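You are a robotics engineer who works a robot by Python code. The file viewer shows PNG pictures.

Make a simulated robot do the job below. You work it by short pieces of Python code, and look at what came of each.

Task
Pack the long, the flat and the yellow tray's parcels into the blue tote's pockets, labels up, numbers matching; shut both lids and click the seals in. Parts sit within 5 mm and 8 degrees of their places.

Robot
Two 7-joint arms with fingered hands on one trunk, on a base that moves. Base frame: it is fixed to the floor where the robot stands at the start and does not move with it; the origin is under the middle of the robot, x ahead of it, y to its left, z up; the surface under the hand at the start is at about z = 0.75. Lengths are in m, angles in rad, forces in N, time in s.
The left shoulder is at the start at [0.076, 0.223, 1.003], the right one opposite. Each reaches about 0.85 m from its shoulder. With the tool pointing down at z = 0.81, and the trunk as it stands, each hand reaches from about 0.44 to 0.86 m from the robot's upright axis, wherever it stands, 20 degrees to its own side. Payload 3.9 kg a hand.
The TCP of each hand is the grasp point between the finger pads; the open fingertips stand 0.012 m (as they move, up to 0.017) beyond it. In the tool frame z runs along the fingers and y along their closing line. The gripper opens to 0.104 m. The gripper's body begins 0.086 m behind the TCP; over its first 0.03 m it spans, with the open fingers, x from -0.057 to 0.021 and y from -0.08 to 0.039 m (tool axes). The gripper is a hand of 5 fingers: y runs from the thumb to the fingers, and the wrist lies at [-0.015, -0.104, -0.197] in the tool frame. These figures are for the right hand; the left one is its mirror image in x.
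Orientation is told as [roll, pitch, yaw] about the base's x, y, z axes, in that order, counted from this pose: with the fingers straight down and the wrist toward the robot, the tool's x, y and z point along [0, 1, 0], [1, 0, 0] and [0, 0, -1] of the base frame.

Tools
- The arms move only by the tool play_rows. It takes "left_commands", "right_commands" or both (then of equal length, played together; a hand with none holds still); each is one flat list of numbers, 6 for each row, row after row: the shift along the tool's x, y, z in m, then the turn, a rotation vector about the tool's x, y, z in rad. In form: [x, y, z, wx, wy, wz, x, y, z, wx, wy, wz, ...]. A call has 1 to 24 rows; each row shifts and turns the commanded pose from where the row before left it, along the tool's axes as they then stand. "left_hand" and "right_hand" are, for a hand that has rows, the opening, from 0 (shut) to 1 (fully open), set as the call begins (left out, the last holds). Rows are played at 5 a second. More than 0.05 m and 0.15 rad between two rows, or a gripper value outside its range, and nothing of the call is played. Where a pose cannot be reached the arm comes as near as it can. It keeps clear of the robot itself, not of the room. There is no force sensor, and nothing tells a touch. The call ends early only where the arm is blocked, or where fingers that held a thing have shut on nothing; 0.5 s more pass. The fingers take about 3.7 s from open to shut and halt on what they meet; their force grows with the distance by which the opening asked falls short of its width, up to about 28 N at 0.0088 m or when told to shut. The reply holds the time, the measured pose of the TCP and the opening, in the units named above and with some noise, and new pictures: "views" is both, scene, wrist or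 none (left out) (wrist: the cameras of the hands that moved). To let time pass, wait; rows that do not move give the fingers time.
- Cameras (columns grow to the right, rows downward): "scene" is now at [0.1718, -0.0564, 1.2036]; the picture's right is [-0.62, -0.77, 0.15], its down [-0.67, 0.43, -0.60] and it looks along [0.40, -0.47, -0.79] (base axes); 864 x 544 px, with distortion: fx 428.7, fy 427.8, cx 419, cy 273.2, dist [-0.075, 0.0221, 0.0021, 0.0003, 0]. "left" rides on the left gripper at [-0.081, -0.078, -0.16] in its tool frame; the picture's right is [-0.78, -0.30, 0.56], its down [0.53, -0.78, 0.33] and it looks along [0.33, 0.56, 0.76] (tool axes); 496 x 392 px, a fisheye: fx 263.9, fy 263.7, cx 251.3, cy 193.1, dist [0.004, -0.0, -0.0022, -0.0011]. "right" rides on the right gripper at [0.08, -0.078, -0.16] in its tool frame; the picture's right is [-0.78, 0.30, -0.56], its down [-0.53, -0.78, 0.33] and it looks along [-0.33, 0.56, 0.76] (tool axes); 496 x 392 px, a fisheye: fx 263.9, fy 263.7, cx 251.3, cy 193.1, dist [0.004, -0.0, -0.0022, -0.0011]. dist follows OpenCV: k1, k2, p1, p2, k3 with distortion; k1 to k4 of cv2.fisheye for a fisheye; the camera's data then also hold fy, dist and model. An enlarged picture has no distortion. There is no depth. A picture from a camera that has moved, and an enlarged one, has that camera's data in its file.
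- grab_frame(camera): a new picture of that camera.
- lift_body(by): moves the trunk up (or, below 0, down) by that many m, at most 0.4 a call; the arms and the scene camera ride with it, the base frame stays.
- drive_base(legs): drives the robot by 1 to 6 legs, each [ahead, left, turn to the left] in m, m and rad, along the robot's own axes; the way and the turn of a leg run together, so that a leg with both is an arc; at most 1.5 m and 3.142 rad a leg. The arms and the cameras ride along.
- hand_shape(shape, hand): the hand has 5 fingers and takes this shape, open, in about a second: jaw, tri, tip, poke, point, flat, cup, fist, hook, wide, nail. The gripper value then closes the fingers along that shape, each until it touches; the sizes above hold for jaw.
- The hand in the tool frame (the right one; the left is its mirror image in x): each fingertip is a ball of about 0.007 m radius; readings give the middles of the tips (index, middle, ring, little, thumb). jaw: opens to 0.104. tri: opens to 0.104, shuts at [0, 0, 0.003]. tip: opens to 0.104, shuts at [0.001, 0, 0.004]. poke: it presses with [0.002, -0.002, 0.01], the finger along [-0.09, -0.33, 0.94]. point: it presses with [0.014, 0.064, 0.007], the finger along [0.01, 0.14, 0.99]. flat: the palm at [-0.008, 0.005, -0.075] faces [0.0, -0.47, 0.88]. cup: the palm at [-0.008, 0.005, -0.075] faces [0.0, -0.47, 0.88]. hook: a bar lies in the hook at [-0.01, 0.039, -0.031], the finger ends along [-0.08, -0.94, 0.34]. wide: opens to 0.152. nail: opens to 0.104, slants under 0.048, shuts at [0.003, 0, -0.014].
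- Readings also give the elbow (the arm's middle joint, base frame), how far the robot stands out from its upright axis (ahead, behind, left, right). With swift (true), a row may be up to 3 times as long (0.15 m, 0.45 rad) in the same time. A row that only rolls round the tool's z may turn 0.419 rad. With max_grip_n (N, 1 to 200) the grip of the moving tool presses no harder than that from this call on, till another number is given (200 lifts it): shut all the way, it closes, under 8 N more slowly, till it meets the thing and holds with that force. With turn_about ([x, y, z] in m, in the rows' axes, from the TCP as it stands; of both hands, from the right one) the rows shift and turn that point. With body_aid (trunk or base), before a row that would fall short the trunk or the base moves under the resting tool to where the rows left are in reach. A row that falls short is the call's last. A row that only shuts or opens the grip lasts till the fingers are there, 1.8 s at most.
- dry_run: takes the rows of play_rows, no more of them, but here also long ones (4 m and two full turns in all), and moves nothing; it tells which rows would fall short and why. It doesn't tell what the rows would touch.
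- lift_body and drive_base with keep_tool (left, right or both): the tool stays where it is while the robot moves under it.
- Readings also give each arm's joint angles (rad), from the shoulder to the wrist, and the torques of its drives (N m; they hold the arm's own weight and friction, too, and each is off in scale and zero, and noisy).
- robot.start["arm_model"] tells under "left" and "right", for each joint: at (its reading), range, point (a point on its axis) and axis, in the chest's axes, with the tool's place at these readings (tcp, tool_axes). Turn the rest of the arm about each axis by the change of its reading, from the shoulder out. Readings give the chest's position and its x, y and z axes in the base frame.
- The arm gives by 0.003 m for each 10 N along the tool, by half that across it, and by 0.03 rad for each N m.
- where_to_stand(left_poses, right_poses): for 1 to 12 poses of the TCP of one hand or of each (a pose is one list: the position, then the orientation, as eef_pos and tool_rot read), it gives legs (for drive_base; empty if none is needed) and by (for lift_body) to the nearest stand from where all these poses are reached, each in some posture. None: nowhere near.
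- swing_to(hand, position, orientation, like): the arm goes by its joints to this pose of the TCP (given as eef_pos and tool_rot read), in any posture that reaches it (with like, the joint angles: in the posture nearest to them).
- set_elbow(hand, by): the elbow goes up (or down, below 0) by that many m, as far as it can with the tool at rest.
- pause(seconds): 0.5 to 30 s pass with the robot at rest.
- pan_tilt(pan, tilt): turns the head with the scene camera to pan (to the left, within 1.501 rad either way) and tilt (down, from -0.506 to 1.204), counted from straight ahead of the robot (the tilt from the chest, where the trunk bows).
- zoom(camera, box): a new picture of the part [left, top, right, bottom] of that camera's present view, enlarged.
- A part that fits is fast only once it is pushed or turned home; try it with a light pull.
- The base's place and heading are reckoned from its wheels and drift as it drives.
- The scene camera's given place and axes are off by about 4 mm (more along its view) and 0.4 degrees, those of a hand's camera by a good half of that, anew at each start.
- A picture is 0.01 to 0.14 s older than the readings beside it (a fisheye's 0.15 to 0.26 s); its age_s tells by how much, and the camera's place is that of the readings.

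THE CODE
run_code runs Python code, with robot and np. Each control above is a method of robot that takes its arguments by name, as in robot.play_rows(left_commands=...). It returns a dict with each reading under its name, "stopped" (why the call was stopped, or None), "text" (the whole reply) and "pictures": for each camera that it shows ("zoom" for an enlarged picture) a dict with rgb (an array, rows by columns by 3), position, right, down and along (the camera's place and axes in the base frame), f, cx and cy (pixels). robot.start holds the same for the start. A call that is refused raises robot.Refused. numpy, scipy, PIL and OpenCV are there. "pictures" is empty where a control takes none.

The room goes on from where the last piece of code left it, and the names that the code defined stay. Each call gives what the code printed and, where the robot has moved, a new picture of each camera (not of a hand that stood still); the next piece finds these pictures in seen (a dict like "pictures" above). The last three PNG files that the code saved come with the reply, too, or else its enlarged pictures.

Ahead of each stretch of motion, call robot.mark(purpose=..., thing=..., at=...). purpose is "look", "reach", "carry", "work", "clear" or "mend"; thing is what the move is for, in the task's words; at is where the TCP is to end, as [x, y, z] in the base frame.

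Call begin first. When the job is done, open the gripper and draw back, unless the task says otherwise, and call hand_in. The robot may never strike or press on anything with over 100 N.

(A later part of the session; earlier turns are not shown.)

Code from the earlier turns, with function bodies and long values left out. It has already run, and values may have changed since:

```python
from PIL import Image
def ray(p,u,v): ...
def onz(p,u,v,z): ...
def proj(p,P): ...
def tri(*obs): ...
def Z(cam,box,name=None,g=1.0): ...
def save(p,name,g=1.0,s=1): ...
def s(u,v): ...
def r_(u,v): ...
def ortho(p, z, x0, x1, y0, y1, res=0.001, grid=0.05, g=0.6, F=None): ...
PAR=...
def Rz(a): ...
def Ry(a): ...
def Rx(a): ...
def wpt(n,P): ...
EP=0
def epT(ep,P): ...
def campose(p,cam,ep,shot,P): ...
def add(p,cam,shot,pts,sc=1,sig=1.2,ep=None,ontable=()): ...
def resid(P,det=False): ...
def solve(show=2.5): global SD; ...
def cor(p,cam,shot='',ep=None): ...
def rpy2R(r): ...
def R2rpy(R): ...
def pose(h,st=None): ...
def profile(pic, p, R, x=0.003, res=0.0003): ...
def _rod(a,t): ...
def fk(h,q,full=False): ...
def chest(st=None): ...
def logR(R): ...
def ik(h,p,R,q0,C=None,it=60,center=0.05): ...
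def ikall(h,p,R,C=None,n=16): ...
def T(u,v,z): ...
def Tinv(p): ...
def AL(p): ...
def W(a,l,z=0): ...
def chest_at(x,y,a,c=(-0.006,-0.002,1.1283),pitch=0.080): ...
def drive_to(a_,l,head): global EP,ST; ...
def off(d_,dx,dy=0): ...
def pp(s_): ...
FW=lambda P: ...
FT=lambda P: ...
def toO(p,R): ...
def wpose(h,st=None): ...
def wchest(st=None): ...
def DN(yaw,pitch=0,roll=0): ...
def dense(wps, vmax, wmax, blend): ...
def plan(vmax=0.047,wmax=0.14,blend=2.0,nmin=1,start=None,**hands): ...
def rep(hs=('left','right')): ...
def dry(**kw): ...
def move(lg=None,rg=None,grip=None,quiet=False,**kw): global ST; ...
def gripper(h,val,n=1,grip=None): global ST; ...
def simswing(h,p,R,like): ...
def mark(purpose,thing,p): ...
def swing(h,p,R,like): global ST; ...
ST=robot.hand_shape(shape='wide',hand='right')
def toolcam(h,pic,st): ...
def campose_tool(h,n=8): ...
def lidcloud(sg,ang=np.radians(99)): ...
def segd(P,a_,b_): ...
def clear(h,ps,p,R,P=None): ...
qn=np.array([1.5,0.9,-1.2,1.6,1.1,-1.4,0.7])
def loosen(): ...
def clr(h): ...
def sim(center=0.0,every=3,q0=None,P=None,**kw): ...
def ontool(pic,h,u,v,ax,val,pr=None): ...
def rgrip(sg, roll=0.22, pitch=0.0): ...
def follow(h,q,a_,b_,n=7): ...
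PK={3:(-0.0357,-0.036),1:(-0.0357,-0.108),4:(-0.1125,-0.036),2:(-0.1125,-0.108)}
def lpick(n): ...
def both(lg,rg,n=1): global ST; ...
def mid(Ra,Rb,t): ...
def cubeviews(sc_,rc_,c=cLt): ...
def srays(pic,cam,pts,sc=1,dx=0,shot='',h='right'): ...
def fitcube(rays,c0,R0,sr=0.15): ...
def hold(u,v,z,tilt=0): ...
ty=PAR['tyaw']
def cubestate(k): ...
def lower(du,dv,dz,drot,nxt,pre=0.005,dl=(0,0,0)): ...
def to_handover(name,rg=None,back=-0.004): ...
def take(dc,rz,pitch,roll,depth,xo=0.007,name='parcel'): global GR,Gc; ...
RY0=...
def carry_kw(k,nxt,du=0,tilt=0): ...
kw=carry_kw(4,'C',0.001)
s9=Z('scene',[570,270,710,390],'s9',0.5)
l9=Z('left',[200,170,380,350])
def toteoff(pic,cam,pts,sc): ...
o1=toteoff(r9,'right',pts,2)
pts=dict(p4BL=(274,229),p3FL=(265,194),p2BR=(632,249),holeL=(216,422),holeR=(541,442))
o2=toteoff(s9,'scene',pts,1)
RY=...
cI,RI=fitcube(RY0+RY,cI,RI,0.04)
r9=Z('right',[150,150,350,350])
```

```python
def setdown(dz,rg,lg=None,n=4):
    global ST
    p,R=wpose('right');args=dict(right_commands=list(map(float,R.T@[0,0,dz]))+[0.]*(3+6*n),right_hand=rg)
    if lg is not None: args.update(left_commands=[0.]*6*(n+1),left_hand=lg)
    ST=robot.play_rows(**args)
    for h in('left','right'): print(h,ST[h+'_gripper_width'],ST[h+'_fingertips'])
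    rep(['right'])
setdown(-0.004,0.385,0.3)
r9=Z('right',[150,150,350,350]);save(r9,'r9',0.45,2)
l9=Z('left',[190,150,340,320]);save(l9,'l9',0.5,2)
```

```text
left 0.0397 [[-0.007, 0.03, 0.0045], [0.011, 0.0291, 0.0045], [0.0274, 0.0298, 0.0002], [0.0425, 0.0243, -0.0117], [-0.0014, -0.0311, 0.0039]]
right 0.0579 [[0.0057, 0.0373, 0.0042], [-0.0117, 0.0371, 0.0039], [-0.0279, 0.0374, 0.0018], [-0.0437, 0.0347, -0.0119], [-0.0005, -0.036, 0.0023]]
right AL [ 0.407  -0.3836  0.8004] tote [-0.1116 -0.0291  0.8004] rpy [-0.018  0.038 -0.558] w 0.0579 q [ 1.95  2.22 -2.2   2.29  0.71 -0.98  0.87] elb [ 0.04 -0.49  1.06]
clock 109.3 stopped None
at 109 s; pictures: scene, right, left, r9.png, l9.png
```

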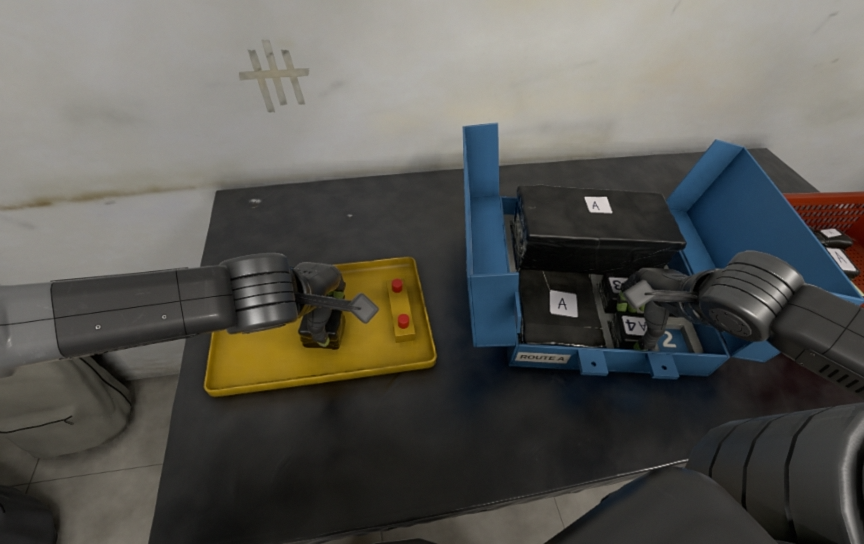

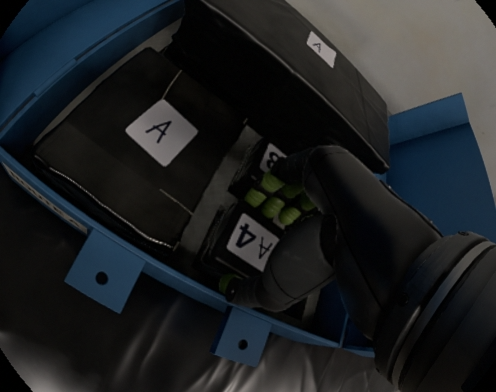

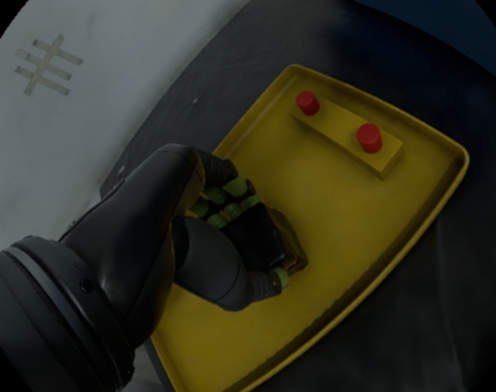

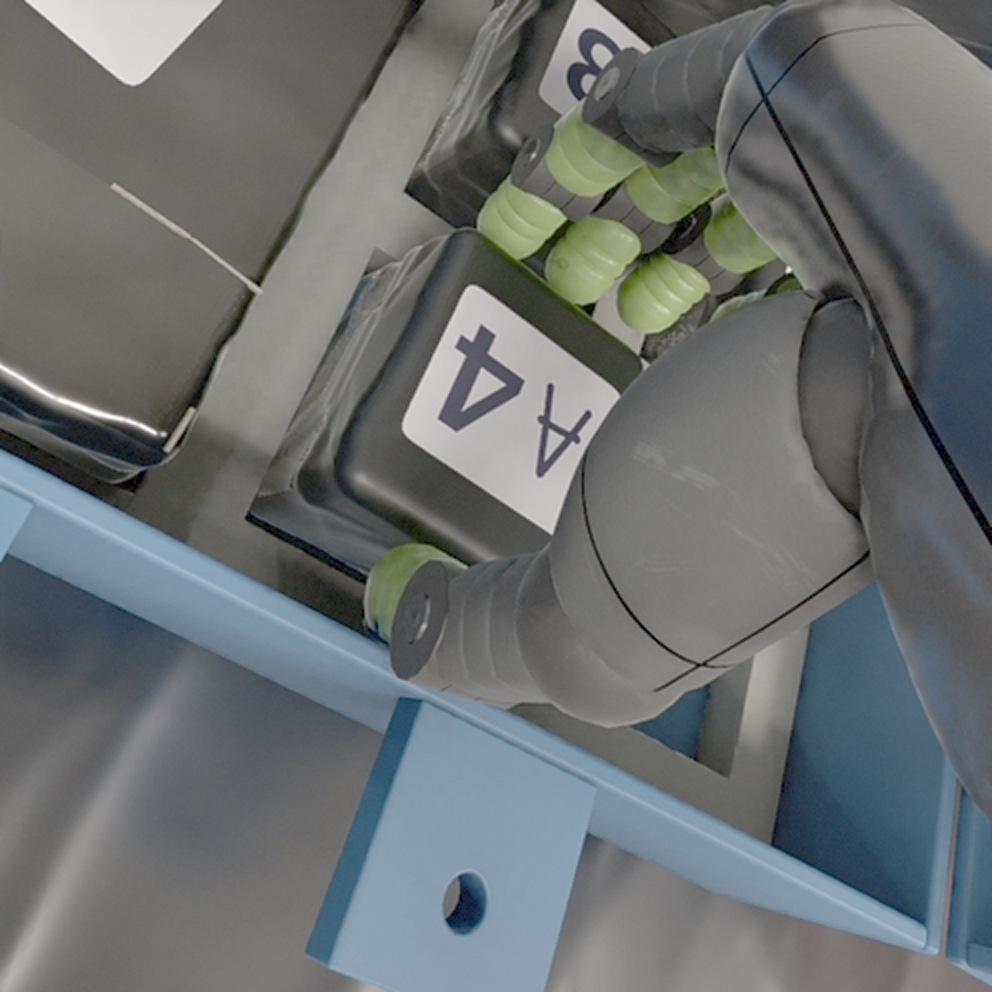

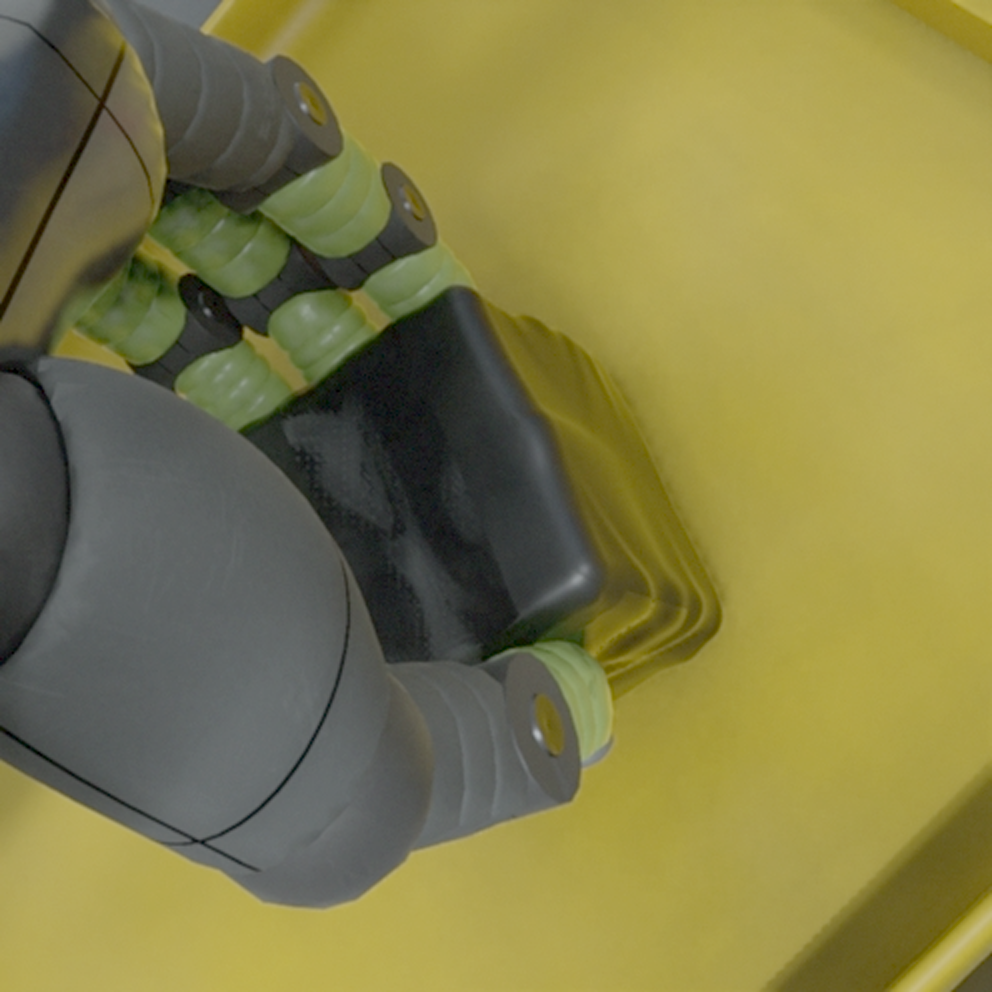

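```python
to_handover("last parcel of the yellow tray",back=0.001)
r9=Z('right',[150,150,320,320]);s9=Z('scene',[170,80,380,240])
cubeviews(cor(s9,'scene'),cor(r9,'right'))
g9=Z('scene',[580,255,730,385],'g9',0.5)
Image.fromarray(ortho(cor(g9,'scene'),0.802,-0.17,0.02,-0.17,0.02,0.00025,0.01,0.5,FT)).save('o2.png')
```

```text
clr 0.07863195182785712
rows 17 every row is in reach
left fingertips at the last pose, as now bent (base frame): [[0.529, -0.054, 1.091], [0.541, -0.054, 1.079], [0.553, -0.052, 1.069], [0.562, -0.04, 1.054], [0.493, -0.055, 1.042]]
right fingertips at the last pose, as now bent (base frame): [[0.562, -0.133, 1.04], [0.549, -0.135, 1.026], [0.54, -0.141, 1.015], [0.529, -0.156, 1.007], [0.503, -0.134, 1.085]]
left AL [0.5022 0.1192 1.0649] tote [-0.1352  0.482   1.0649] rpy [-1.647 -0.853  0.057] w 0.0391 q [ 0.81  0.48 -0.93  1.74  0.4   0.32  1.37] elb [0.13 0.44 0.91]
right AL [0.5491 0.0445 1.0608] tote [-0.0723  0.4202  1.0608] rpy [ 1.393  0.743 -0.033] w 0.059 q [ 1.78  1.12 -1.67  1.78  2.28 -0.71  1.35] elb [ 0.36 -0.4   1.15]
clock 114.1 stopped None
at 114 s; pictures: scene, right, left, o.png, g9.png, o2.png
```

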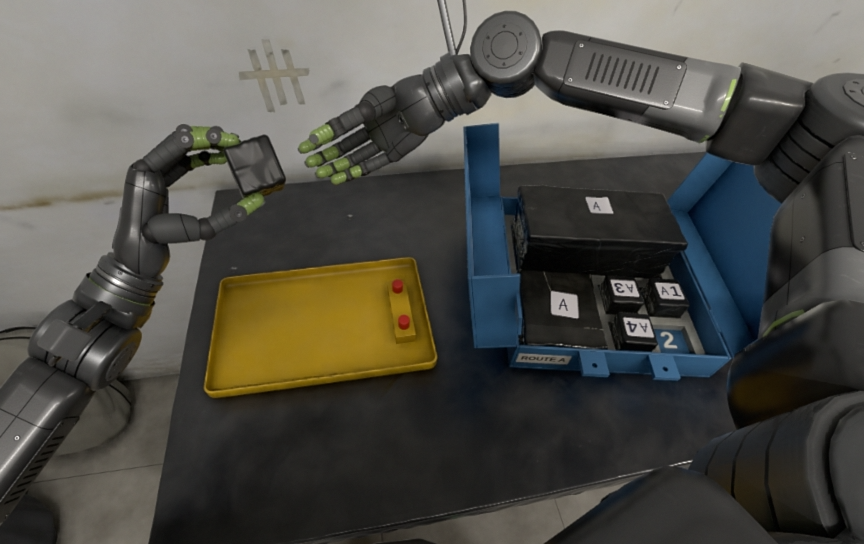

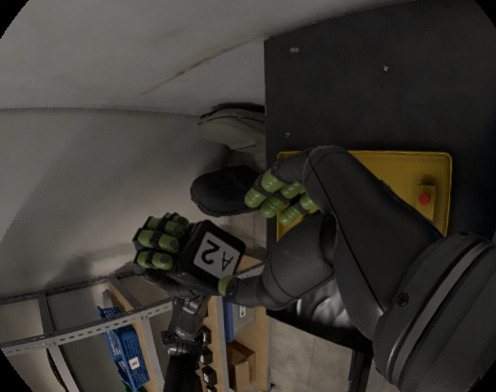

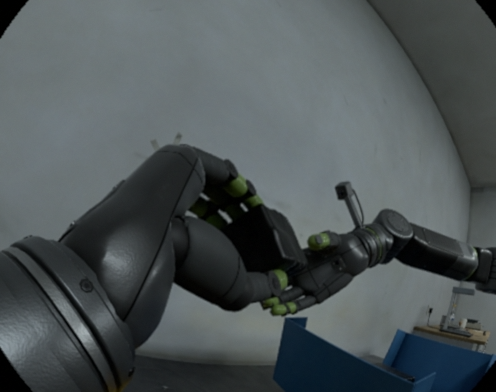

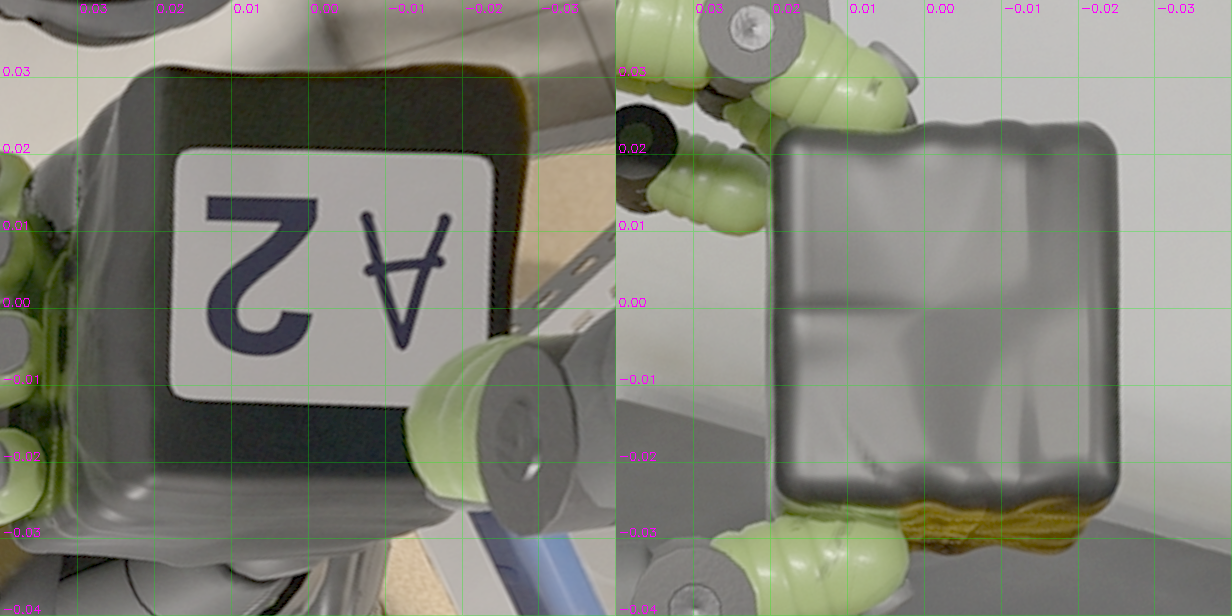

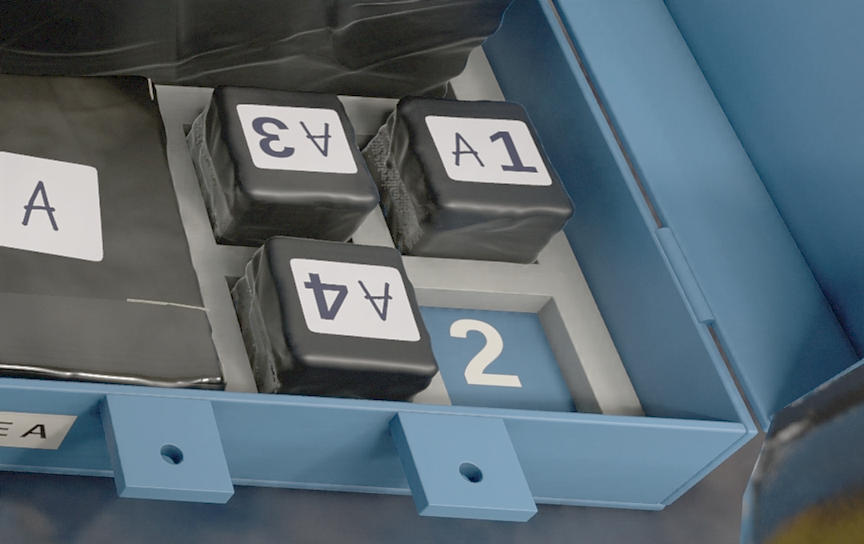

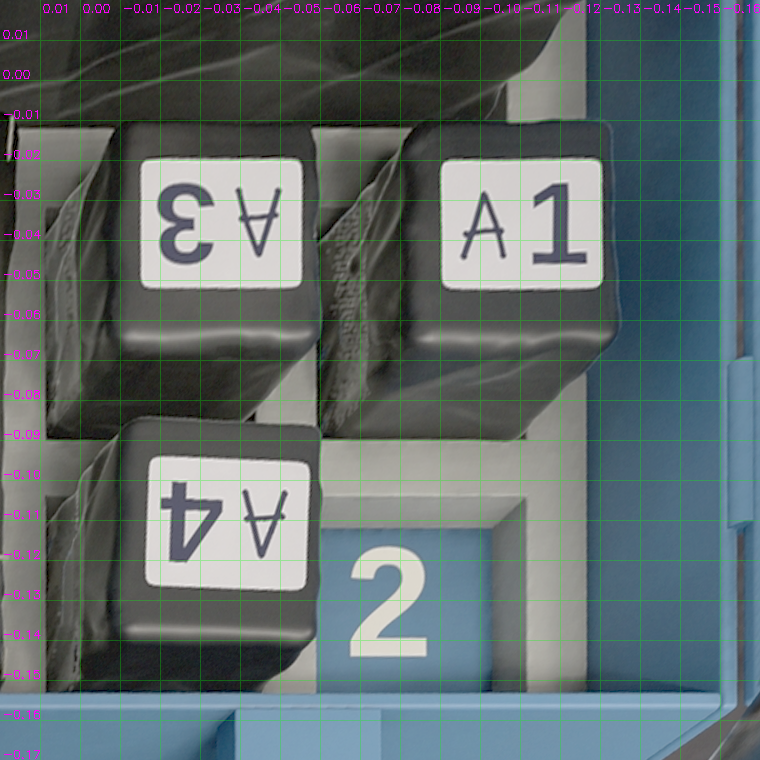

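```python
o=take(np.array([0.0015,-0.0013,0.0025]),-0.02,-0.01,0.15,0.0085,0.007,'parcel A2')
assert abs(o[1])<0.003 and abs(o[2])<0.003
gripper('right',0.26,1)
assert 0.043<ST['right_gripper_width']<0.055
gripper('left',0.62,1)
r9=Z('right',[170,150,340,320]);save(r9,'r9',0.5,2)
s9=Z('scene',[170,80,380,240],'s9',0.5)
```

```text
right AL [0.5217 0.0907 1.0644] tote [-0.1096  0.4588  1.0644] rpy [ 1.353  0.738 -0.058] w 0.0691 q [ 1.88  1.03 -1.77  1.88  2.14 -0.6   1.57] elb [ 0.38 -0.38  1.16]
clock 115.4 stopped None
off [-0.0016 -0.0024 -0.0016] [0.0017 0.0079 0.0032]
right w 0.0482 [[0.0055, 0.0348, 0.0036], [-0.0107, 0.0352, 0.0046], [-0.0274, 0.0356, -0.0002], [-0.042, 0.0309, -0.0116], [-0.0005, -0.032, 0.0034]] clock 116.7 None
left w 0.0656 [[-0.0054, 0.04, 0.0036], [0.0107, 0.0396, 0.0046], [0.0273, 0.0399, 0.0008], [0.0433, 0.0416, -0.0115], [-0.0003, -0.0408, 0.0032]] clock 118.2 None
at 118 s; pictures: scene, right, left, r9.png, s9.png
```

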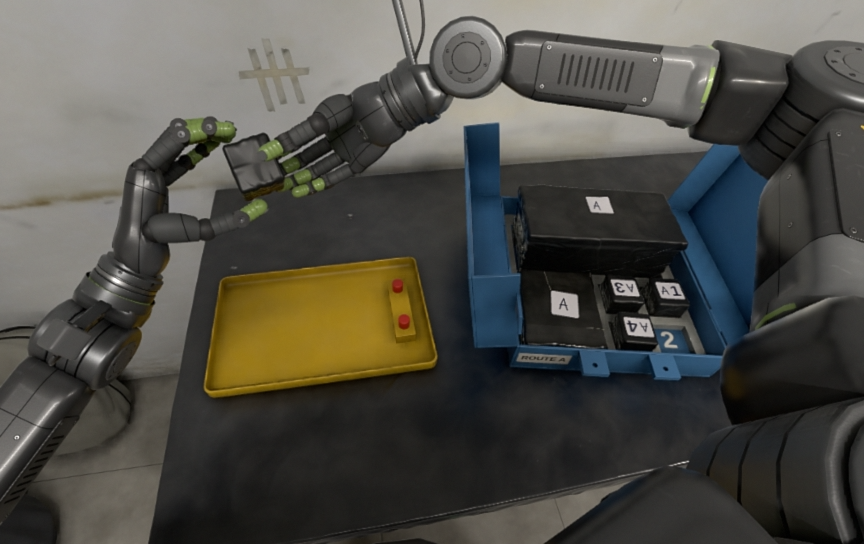

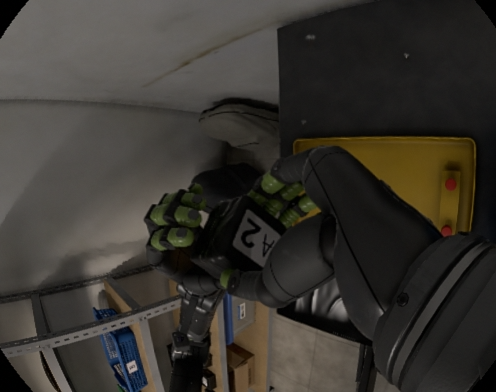

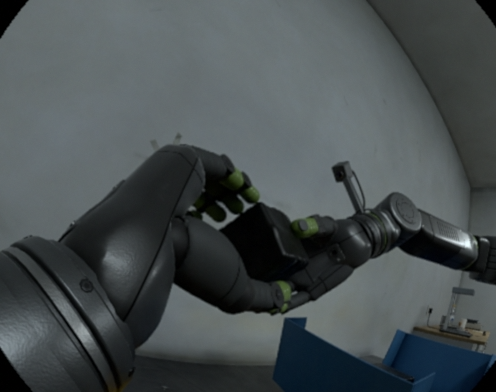

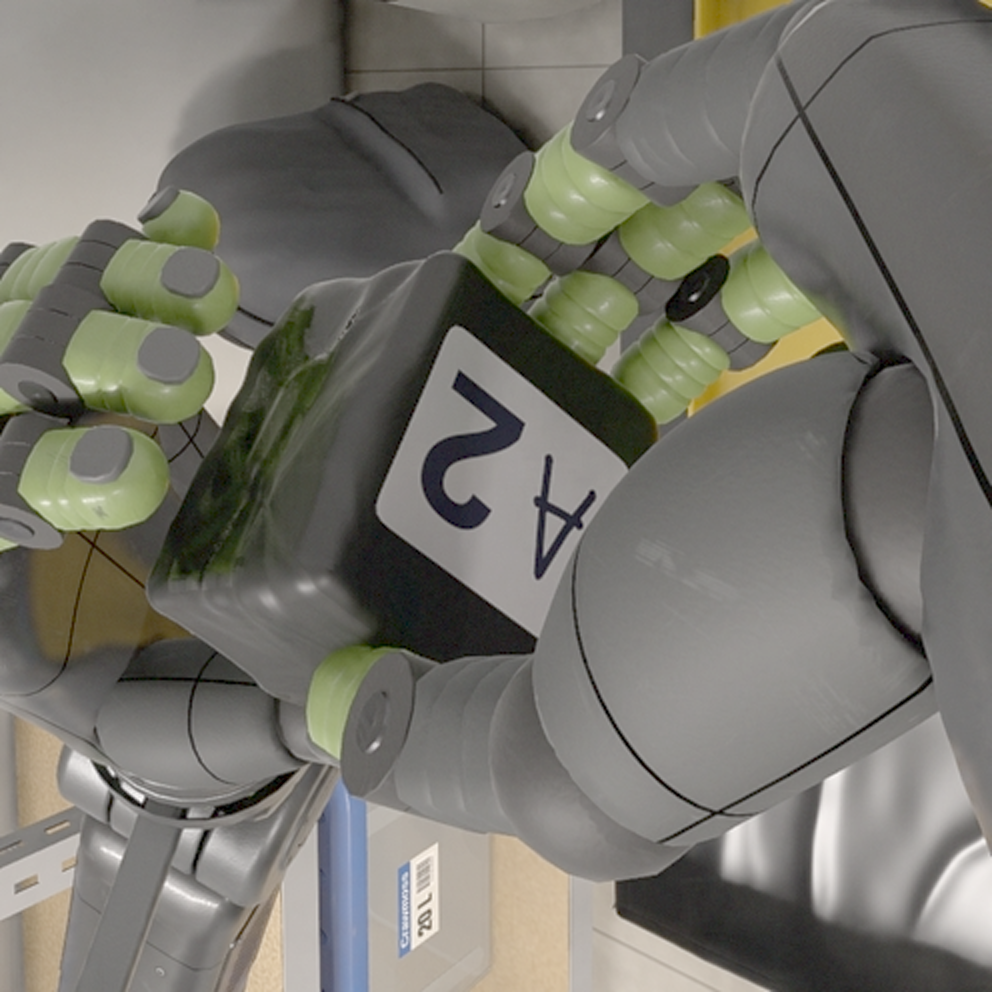

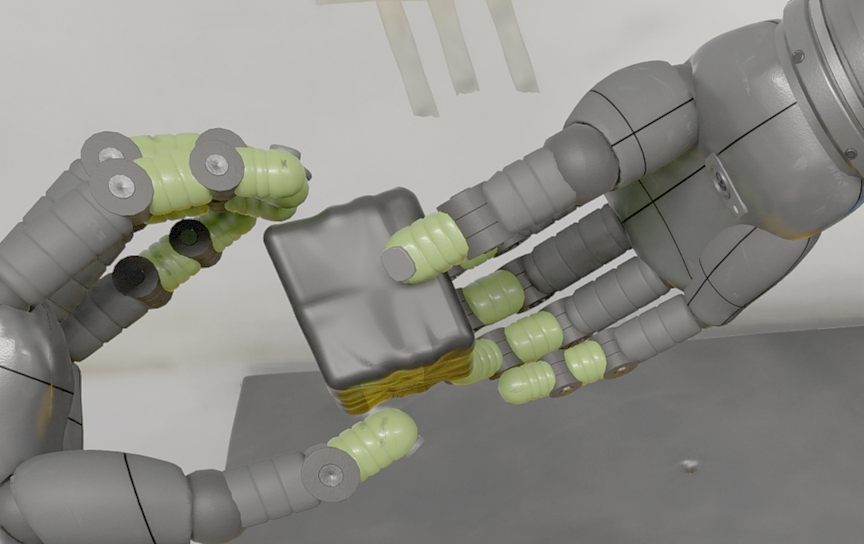

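```python
RY0=srays(s9,'scene',[(264,238),(283,287),(306,342),(328,386),(350,415),(400,396),(475,343),(456,290),(418,202),(403,187),(355,198),(300,217)])
RY0+=srays(r9,'right',[(445,251),(400,263),(360,280),(315,285),(262,345),(215,440),(175,520),(147,592),(170,620),(230,660),(290,700),(520,308),(590,365),(650,418)],2)
cI,RI=fitcube(RY0,-GR.T@Gc,GR.T,0.04)
RS=DN(ty-np.pi/2,0,0.6);print('seal tool z in tote',Rz(-ty)@RS[:,2],'wrist',Rz(-ty)@RS@[0.015,-0.104,-0.197])
for u0,v0 in((-0.62,0.03),(-0.66,0.03)):
    C=chest_at(*T(u0,v0,0)[:2],ty);print(u0,v0,AL(T(u0,v0,0)))
    for n,h,P_,R_ in [('Lopen','left',T(-0.06,0.237,0.945),DN(ty-np.pi/2)),('Lshut','left',T(-0.06,0.01,0.88),DN(ty-np.pi/2,0.5)),('Ropen','right',T(-0.06,-0.237,0.945),DN(ty+np.pi/2)),('Rshut','right',T(-0.06,-0.01,0.88),DN(ty+np.pi/2,0.5)),
       ('seal1','left',wpt('seal1',PAR),RS),('seal2','left',wpt('seal2',PAR),RS),('holeL','left',T(-0.1855,0.05,0.83),RS),('holeR','left',T(-0.1855,-0.05,0.83),RS)]:
        q,e_,mg,ps=ik(h,P_,R_,qn,C);print('  ',n,q.round(2),round(e_,3),round(mg,2),Tinv(ps[3]).round(2))
```

```text
d [ 0.0001 -0.002   0.0001 -0.0073 -0.0045  0.0271] res mm [-1.  -0.4 -0.1 -0.8  1.2  0.6 -0.3 -0.2 -0.5 -0.2  0.4 -0.4 -0.4  0.2 -0.   1.9  0.4  0.4  0.4 -0.2 -0.2  0.1  0.4 -0.6 -0.1  0. ] sd [0.0004 0.0005 0.0006 0.0249 0.0223 0.0199]
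seal tool z in tote [ 0.5646 -0.     -0.8253] wrist [-0.0989  0.104   0.1711]
-0.62 0.03 [-0.0739 -0.2086  0.    ]
   Lopen [ 1.46  0.68 -1.14  1.16  1.88 -1.51 -1.11] 0.0 0.5 [-0.32  0.44  1.08]
   Lshut [ 1.56 -0.04 -1.47  0.8   1.53 -1.48 -0.74] 0.0 0.36 [-0.26  0.22  1.1 ]
   Ropen [ 1.47  0.74 -1.14  1.07  1.92 -1.57 -1.24] 0.0 0.44 [-0.34 -0.4   1.09]
   Rshut [ 1.57  0.14 -1.49  0.99  1.56 -1.48 -0.73] 0.0 0.53 [-0.26 -0.22  1.1 ]
   seal1 [ 0.84  0.94 -0.84  1.41  1.74 -0.87 -1.71] 0.0 1.11 [-0.44  0.51  0.99]
   seal2 [ 0.81  1.16 -1.02  1.72  1.76 -0.66 -1.58] 0.0 0.8 [-0.48  0.55  1.02]
   holeL [ 1.08  0.69 -1.36  2.13  0.69 -0.9  -0.28] 0.0 0.39 [-0.36  0.45  0.98]
   holeR [ 1.13  0.38 -1.43  1.97  0.57 -1.01 -0.12] 0.0 0.55 [-0.31  0.35  0.97]
-0.66 0.03 [-0.1129 -0.1993  0.    ]
   Lopen [ 1.5   0.53 -1.13  0.86  1.85 -1.57 -1.24] 0.0 0.44 [-0.34  0.4   1.09]
   Lshut [ 1.59 -0.34 -1.29  0.13  1.39 -1.49 -1.11] 0.001 0.06 [-0.32  0.13  1.11]
   Ropen [ 1.52  0.58 -1.13  0.75  1.86 -1.64 -1.38] 0.0 0.37 [-0.34 -0.36  1.1 ]
   Rshut [ 1.56 -0.01 -1.41  0.62  1.5  -1.51 -0.95] 0.0 0.39 [-0.3  -0.17  1.1 ]
   seal1 [ 0.91  0.81 -0.79  1.21  1.7  -0.97 -1.79] 0.0 1.04 [-0.44  0.48  0.97]
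   seal2 [ 0.84  1.03 -0.94  1.56  1.74 -0.77 -1.62] 0.0 0.95 [-0.49  0.53  1.  ]
   holeL [ 1.12  0.66 -1.35  1.99  0.8  -0.84 -0.38] 0.0 0.53 [-0.39  0.44  0.99]
   holeR [ 1.16  0.36 -1.41  1.84  0.67 -0.93 -0.23] 0.0 0.68 [-0.35  0.35  0.98]
at 118 s; pictures: none, as the robot has not moved
```

```python
ST3=(-0.61,0.01);UL=-0.075
def rel3(p,R):
    # pose wanted at stand 3 -> same pose relative to the robot now
    Re,te=epT(EP,PAR);x,y,th=ST['robot x, y, heading'];Q=Re@Rz(th)@Rz(-ty)
    return Re@[x,y,0]+te+Q@(p-T(*ST3,0)),Q@R
kw=carry_kw(2,None,0.0)
pl_,Rl_=wpose('left')
kw['left']=[(pl_-Rl_[:,2]*0.03,Rl_,0.5),rel3(T(UL,0.237,1.01),DN(ty-np.pi/2))]
w_=sim(every=4,**kw);dry(**kw);assert w_>0.02
mark('carry','parcel A2',kw['right'][-1][0]-[0,0,0.02])
move(**kw)
r9=Z('right',[130,150,350,370]);save(r9,'r9',0.45,2)
print(ST['right_fingertips'],clr('right'));cubestate(2)
```

```text
right 0 [-0.11   0.459  1.064] [ 1.88  1.03 -1.76  1.87  2.14 -0.6   1.56] 0.0 mg 0.64 [ 0.38 -0.38  1.16] clr 0.138
right 4 [-0.081  0.352  1.062] [ 1.98  1.25 -1.75  1.88  2.1  -0.93  1.42] 0.0 mg 0.63 [ 0.32 -0.43  1.16] clr 0.088
right 8 [-0.065  0.179  1.053] [ 2.19  1.53 -1.71  1.97  1.78 -1.46  1.2 ] 0.0 mg 0.54 [ 0.25 -0.48  1.14] clr 0.13
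right 12 [-0.078  0.009  1.002] [ 2.22  1.93 -1.66  2.15  1.4  -1.65  0.76] 0.0 mg 0.35 [ 0.14 -0.5   1.07] clr 0.137
right 16 [-0.107 -0.1    0.895] [ 2.16  2.39 -1.85  2.28  0.98 -1.33  0.38] 0.0 mg 0.17 [ 0.01 -0.47  1.01] clr 0.052
right 20 [-0.113 -0.103  0.822] [ 2.19  2.48 -2.09  2.24  0.77 -1.14  0.38] 0.0 mg 0.08 [-0.01 -0.45  0.99] clr 0.032
left 0 [-0.135  0.482  1.065] [ 0.81  0.48 -0.93  1.73  0.4   0.32  1.37] 0.0 mg 0.78 [0.13 0.44 0.91] clr 0.302
left 4 [-0.158  0.524  1.06 ] [ 0.94  0.67 -1.04  1.73  0.38  0.42  1.5 ] 0.0 mg 0.78 [0.12 0.49 0.96] clr 0.347
left 8 [-0.182  0.585  1.046] [ 1.4   0.87 -1.45  1.59  0.08  0.68  1.84] 0.0 mg 0.92 [0.11 0.54 1.07] clr 0.403
left 12 [-0.207  0.646  1.033] [ 1.7   0.87 -1.67  1.41 -0.25  0.98  2.  ] 0.0 mg 0.9 [0.12 0.54 1.13] clr 0.443
left 16 [-0.232  0.707  1.019] [ 1.89  0.81 -1.8   1.27 -0.54  1.23  1.99] 0.0 mg 0.77 [0.13 0.53 1.18] clr 0.471
left 20 [-0.248  0.748  1.01 ] [ 1.98  0.78 -1.88  1.24 -0.73  1.33  1.93] 0.0 mg 0.68 [0.13 0.52 1.2 ] clr 0.486
rows 20 every row is in reach
left fingertips at the last pose, as now bent (base frame): [[0.554, 0.196, 1.006], [0.571, 0.195, 1.006], [0.587, 0.194, 1.01], [0.603, 0.192, 1.022], [0.561, 0.276, 1.007]]
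right fingertips at the last pose, as now bent (base frame): [[0.255, -0.571, 0.818], [0.246, -0.586, 0.82], [0.238, -0.599, 0.827], [0.229, -0.608, 0.841], [0.196, -0.542, 0.819]]
right AL [ 0.3915 -0.4552  0.8228] tote [-0.1101 -0.1024  0.8228] rpy [-0.145 -0.011 -0.535] w 0.0474 q [ 1.97  2.38 -2.07  2.23  0.77 -0.98  0.55] elb [-0.   -0.47  1.05]
left AL [0.4539 0.4028 1.0114] tote [-0.2477  0.7468  1.0114] rpy [-0.003  0.002 -1.587] w 0.0656 q [ 1.96  0.78 -1.84  1.24 -0.76  1.34  1.94] elb [0.13 0.52 1.2 ]
clock 123.5 stopped None
[[0.0067, 0.0342, 0.0041], [-0.0112, 0.035, 0.0044], [-0.0278, 0.0337, 0.0003], [-0.042, 0.0309, -0.0116], [0.0008, -0.0321, 0.003]] 0.03212856361712009
bottom [-0.1093 -0.1076  0.7841] minus pocket [0.0032 0.0004] rpy [ 0.0006 -0.0082  0.0091]
PIP outer [-0.0473 -0.1065  0.8558] tips [array([-0.076, -0.095,  0.818]), array([-0.075, -0.113,  0.82 ]), array([-0.075, -0.129,  0.827]), array([-0.078, -0.141,  0.841]), array([-0.142, -0.103,  0.819])]
at 123 s; pictures: scene, right, left, r9.png
```

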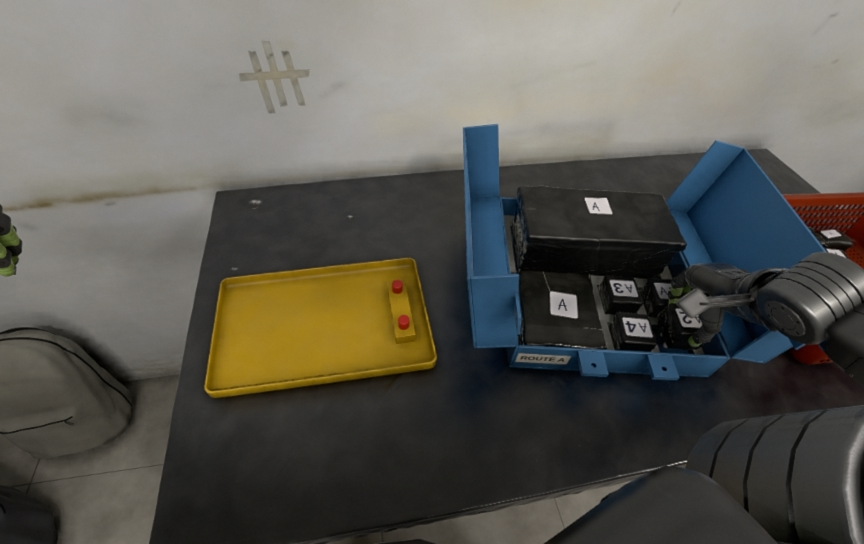

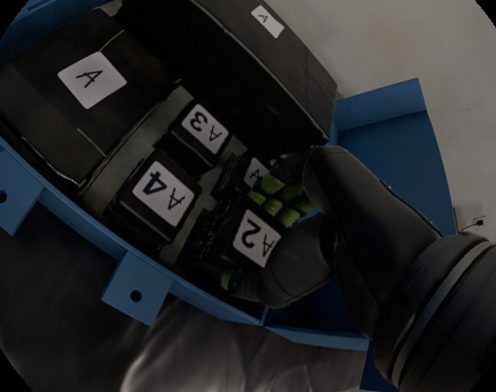

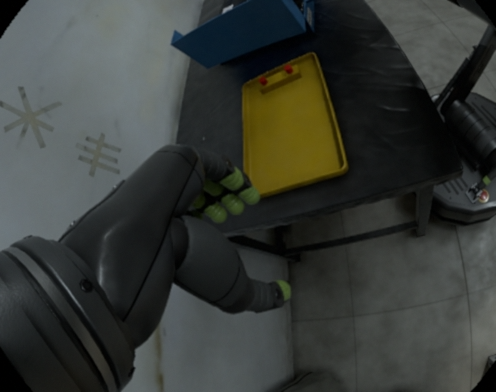

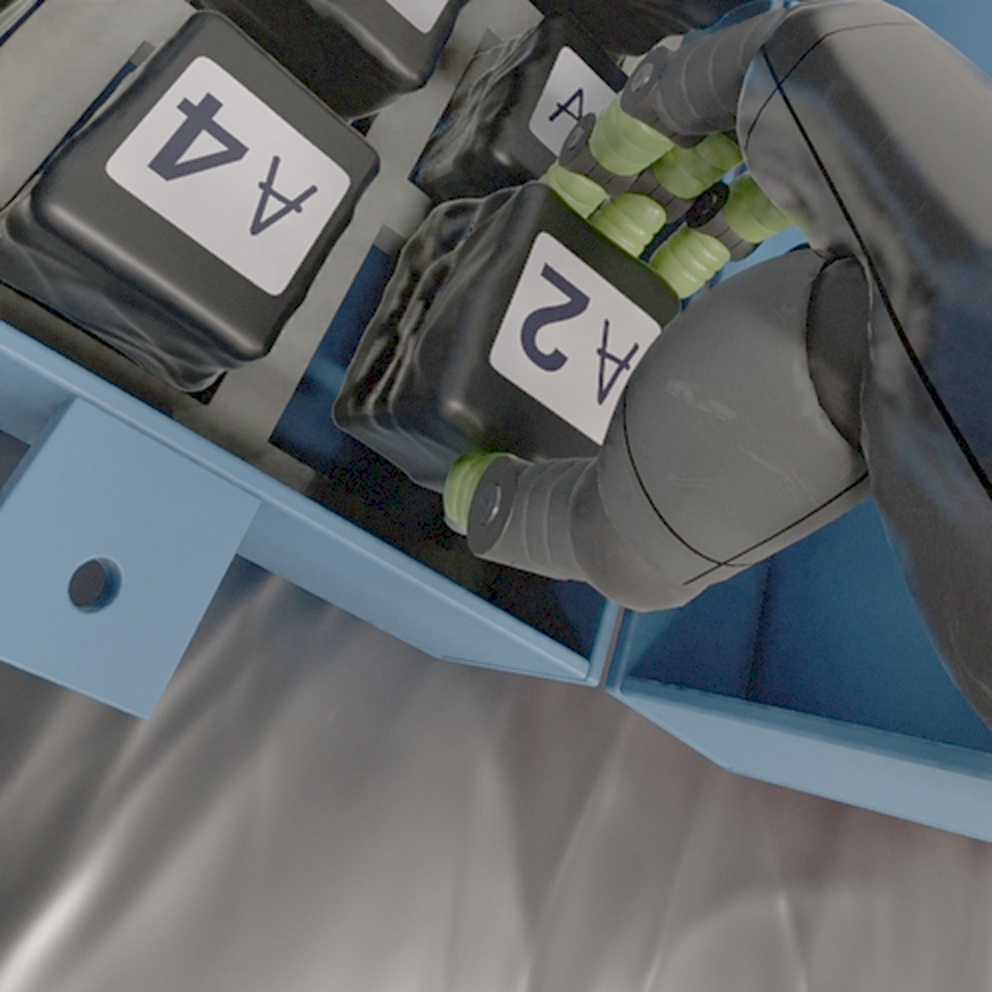

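```python
pts=dict(p2FL=(269,441),p2BL=(383,222),p1FL=(408,180),p4FR=(209,406),p4BL=(141,40),holeR=(94,584),tabRFR=(147,719))
o1=toteoff(r9,'right',pts,2);add(r9,'right',14,pts,2,0.9)
RY=srays(r9,'right',[(536,181),(500,191),(440,203),(402,250),(370,320),(333,412),(350,437),(400,468),(435,491),(590,222),(640,262),(675,295)],2)
cI,RI=fitcube(RY0+RY,cI,RI,0.04);b=cubestate(2)
dd=np.array(PK[2])+o1-b[:2];print(dd);assert np.abs(dd).max()<0.006
lower(dd[0]-0.0008,dd[1],-0.021,[0,0,0],None)
cubestate(2);print(ST['right_fingertips'])
r9=Z('right',[130,150,350,370]);save(r9,'r9',0.45,2)
```

```text
tote seen at offset (mm) {'p2FL': [2.0, -0.7], 'p2BL': [2.1, -0.2], 'p1FL': [1.9, -0.9], 'p4FR': [1.9, -1.0], 'p4BL': [1.3, 0.2], 'holeR': [2.0, -0.3], 'tabRFR': [1.7, 0.1]}
d [ 0.0001  0.0007 -0.0001  0.0005  0.0038 -0.0041] res mm [-0.8 -0.3 -0.1 -0.8  1.5  0.7 -0.3 -0.2 -0.6 -0.1  0.5 -0.3 -1.  -0.3 -0.6  1.3  0.2  0.3  0.3  0.1  0.4  0.8  1.1 -1.2 -0.7 -0.4 -0.   0.1  2.6
  0.9  0.4 -1.2 -0.8 -0.7 -0.4  0.4  0.9  0.7] sd [0.0003 0.0005 0.0006 0.0235 0.0211 0.0182]
bottom [-0.1086 -0.1074  0.7842] minus pocket [0.0039 0.0006] rpy [ 0.0044 -0.0077  0.0132]
PIP outer [-0.0473 -0.1065  0.8558] tips [array([-0.076, -0.095,  0.818]), array([-0.075, -0.113,  0.82 ]), array([-0.075, -0.129,  0.827]), array([-0.078, -0.141,  0.841]), array([-0.142, -0.103,  0.819])]
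[-0.0021 -0.001 ]
right AL [ 0.3888 -0.4549  0.8013] tote [-0.1129 -0.1027  0.8013] rpy [-0.145 -0.011 -0.535] w 0.0469 q [ 1.89  2.35 -2.12  2.21  0.7  -0.88  0.64] elb [-0.   -0.48  1.06]
clock 124.7 stopped None
bottom [-0.1114 -0.1077  0.7627] minus pocket [0.0011 0.0003] rpy [ 0.0044 -0.0077  0.0132]
PIP outer [-0.05   -0.1069  0.8343] tips [array([-0.079, -0.095,  0.797]), array([-0.077, -0.113,  0.799]), array([-0.077, -0.128,  0.806]), array([-0.081, -0.141,  0.819]), array([-0.146, -0.105,  0.798])]
[[0.0067, 0.0342, 0.0041], [-0.0112, 0.035, 0.0044], [-0.027, 0.0345, 0.0], [-0.042, 0.0309, -0.0116], [-0.0009, -0.0331, 0.0034]]
at 125 s; pictures: scene, right, r9.png
```

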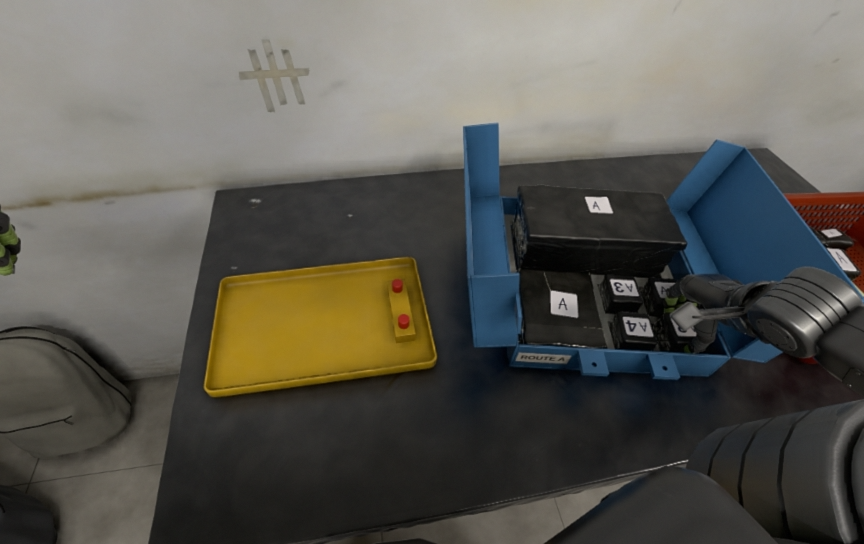

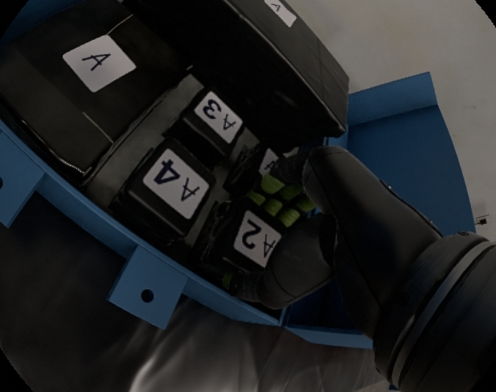

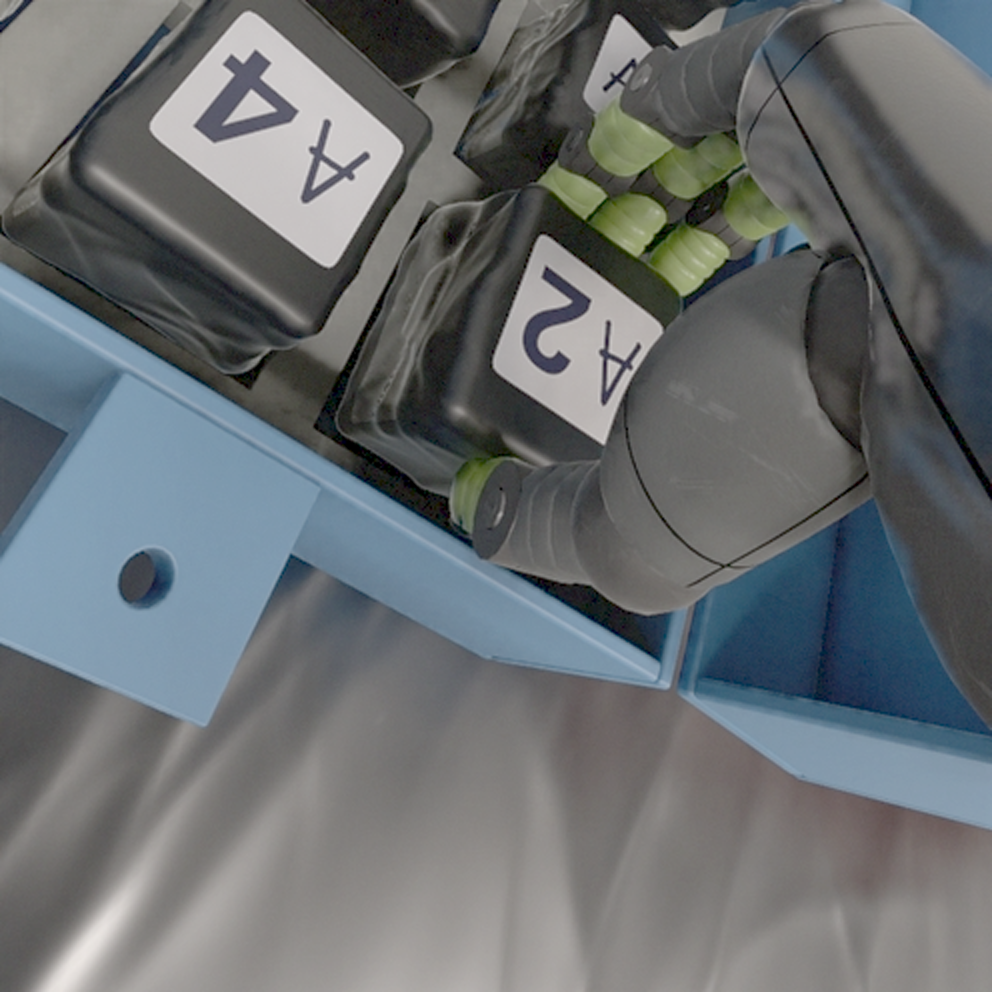

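```python
pk_,Rk_=rel3(T(UL,-0.237,1.02),DN(ty+np.pi/2))
mark('clear','parcel A2',pk_)
gripper('right',0.385,1)
r9=Z('right',[130,150,350,370]);save(r9,'r9',0.45,2)
p,R=wpose('right')
kw=dict(right=[(p+Rz(ty)@[0.001,0.002,0.04],R,0.45),(T(-0.08,-0.04,0.95),mid(R,Rk_,0.1)),(T(-0.05,0.1,1.02),mid(R,Rk_,0.5)),(pk_,Rk_)])
w_=sim(every=4,**kw);dry(**kw);assert w_>0.02
move(**kw)
g9=Z('scene',[490,170,740,385],'g9',0.5)
```

```text
right w 0.0601 [[0.0055, 0.0398, 0.0031], [-0.0107, 0.0401, 0.0041], [-0.0268, 0.0393, -0.0003], [-0.0417, 0.0357, -0.0122], [-0.0002, -0.0354, 0.0017]] clock 125.8 None
right 0 [-0.112 -0.103  0.802] [ 1.9   2.34 -2.12  2.2   0.7  -0.88  0.64] 0.0 mg 0.22 [-0.   -0.48  1.06] clr 0.028
right 4 [-0.1   -0.08   0.879] [ 1.81  2.29 -1.83  2.28  0.96 -1.03  0.54] 0.0 mg 0.23 [ 0.01 -0.49  1.09] clr 0.063
right 8 [-0.07   0.007  0.974] [ 1.81  2.04 -1.5   2.23  1.41 -1.2   0.2 ] 0.0 mg 0.29 [ 0.09 -0.51  1.11] clr 0.161
right 12 [-0.05   0.099  1.016] [ 1.86  1.73 -1.44  2.03  1.74 -1.27 -0.21] 0.0 mg 0.48 [ 0.19 -0.5   1.12] clr 0.143
right 16 [-0.024  0.222  1.02 ] [ 1.82  1.31 -1.48  1.73  1.99 -1.29 -0.63] 0.0 mg 0.72 [ 0.31 -0.44  1.15] clr 0.106
right 20 [0.    0.338 1.02 ] [ 1.77  0.84 -1.46  1.24  2.16 -1.49 -1.1 ] 0.0 mg 0.52 [ 0.41 -0.33  1.16] clr 0.152
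right 21 [0.002 0.346 1.02 ] [ 1.76  0.81 -1.46  1.19  2.17 -1.51 -1.14] 0.0 mg 0.5 [ 0.41 -0.32  1.16] clr 0.157
rows 21 every row is in reach
right fingertips at the last pose, as now bent (base frame): [[0.552, -0.2, 1.013], [0.569, -0.2, 1.013], [0.585, -0.202, 1.017], [0.6, -0.205, 1.029], [0.558, -0.275, 1.015]]
right AL [ 0.6042 -0.0466  1.0163] tote [0.0024 0.3443 1.0163] rpy [0.002 0.002 1.548] w 0.0596 q [ 1.76  0.82 -1.47  1.22  2.16 -1.5  -1.12] elb [ 0.42 -0.32  1.16]
clock 131.3 stopped None
at 131 s; pictures: scene, right, r9.png, g9.png
```

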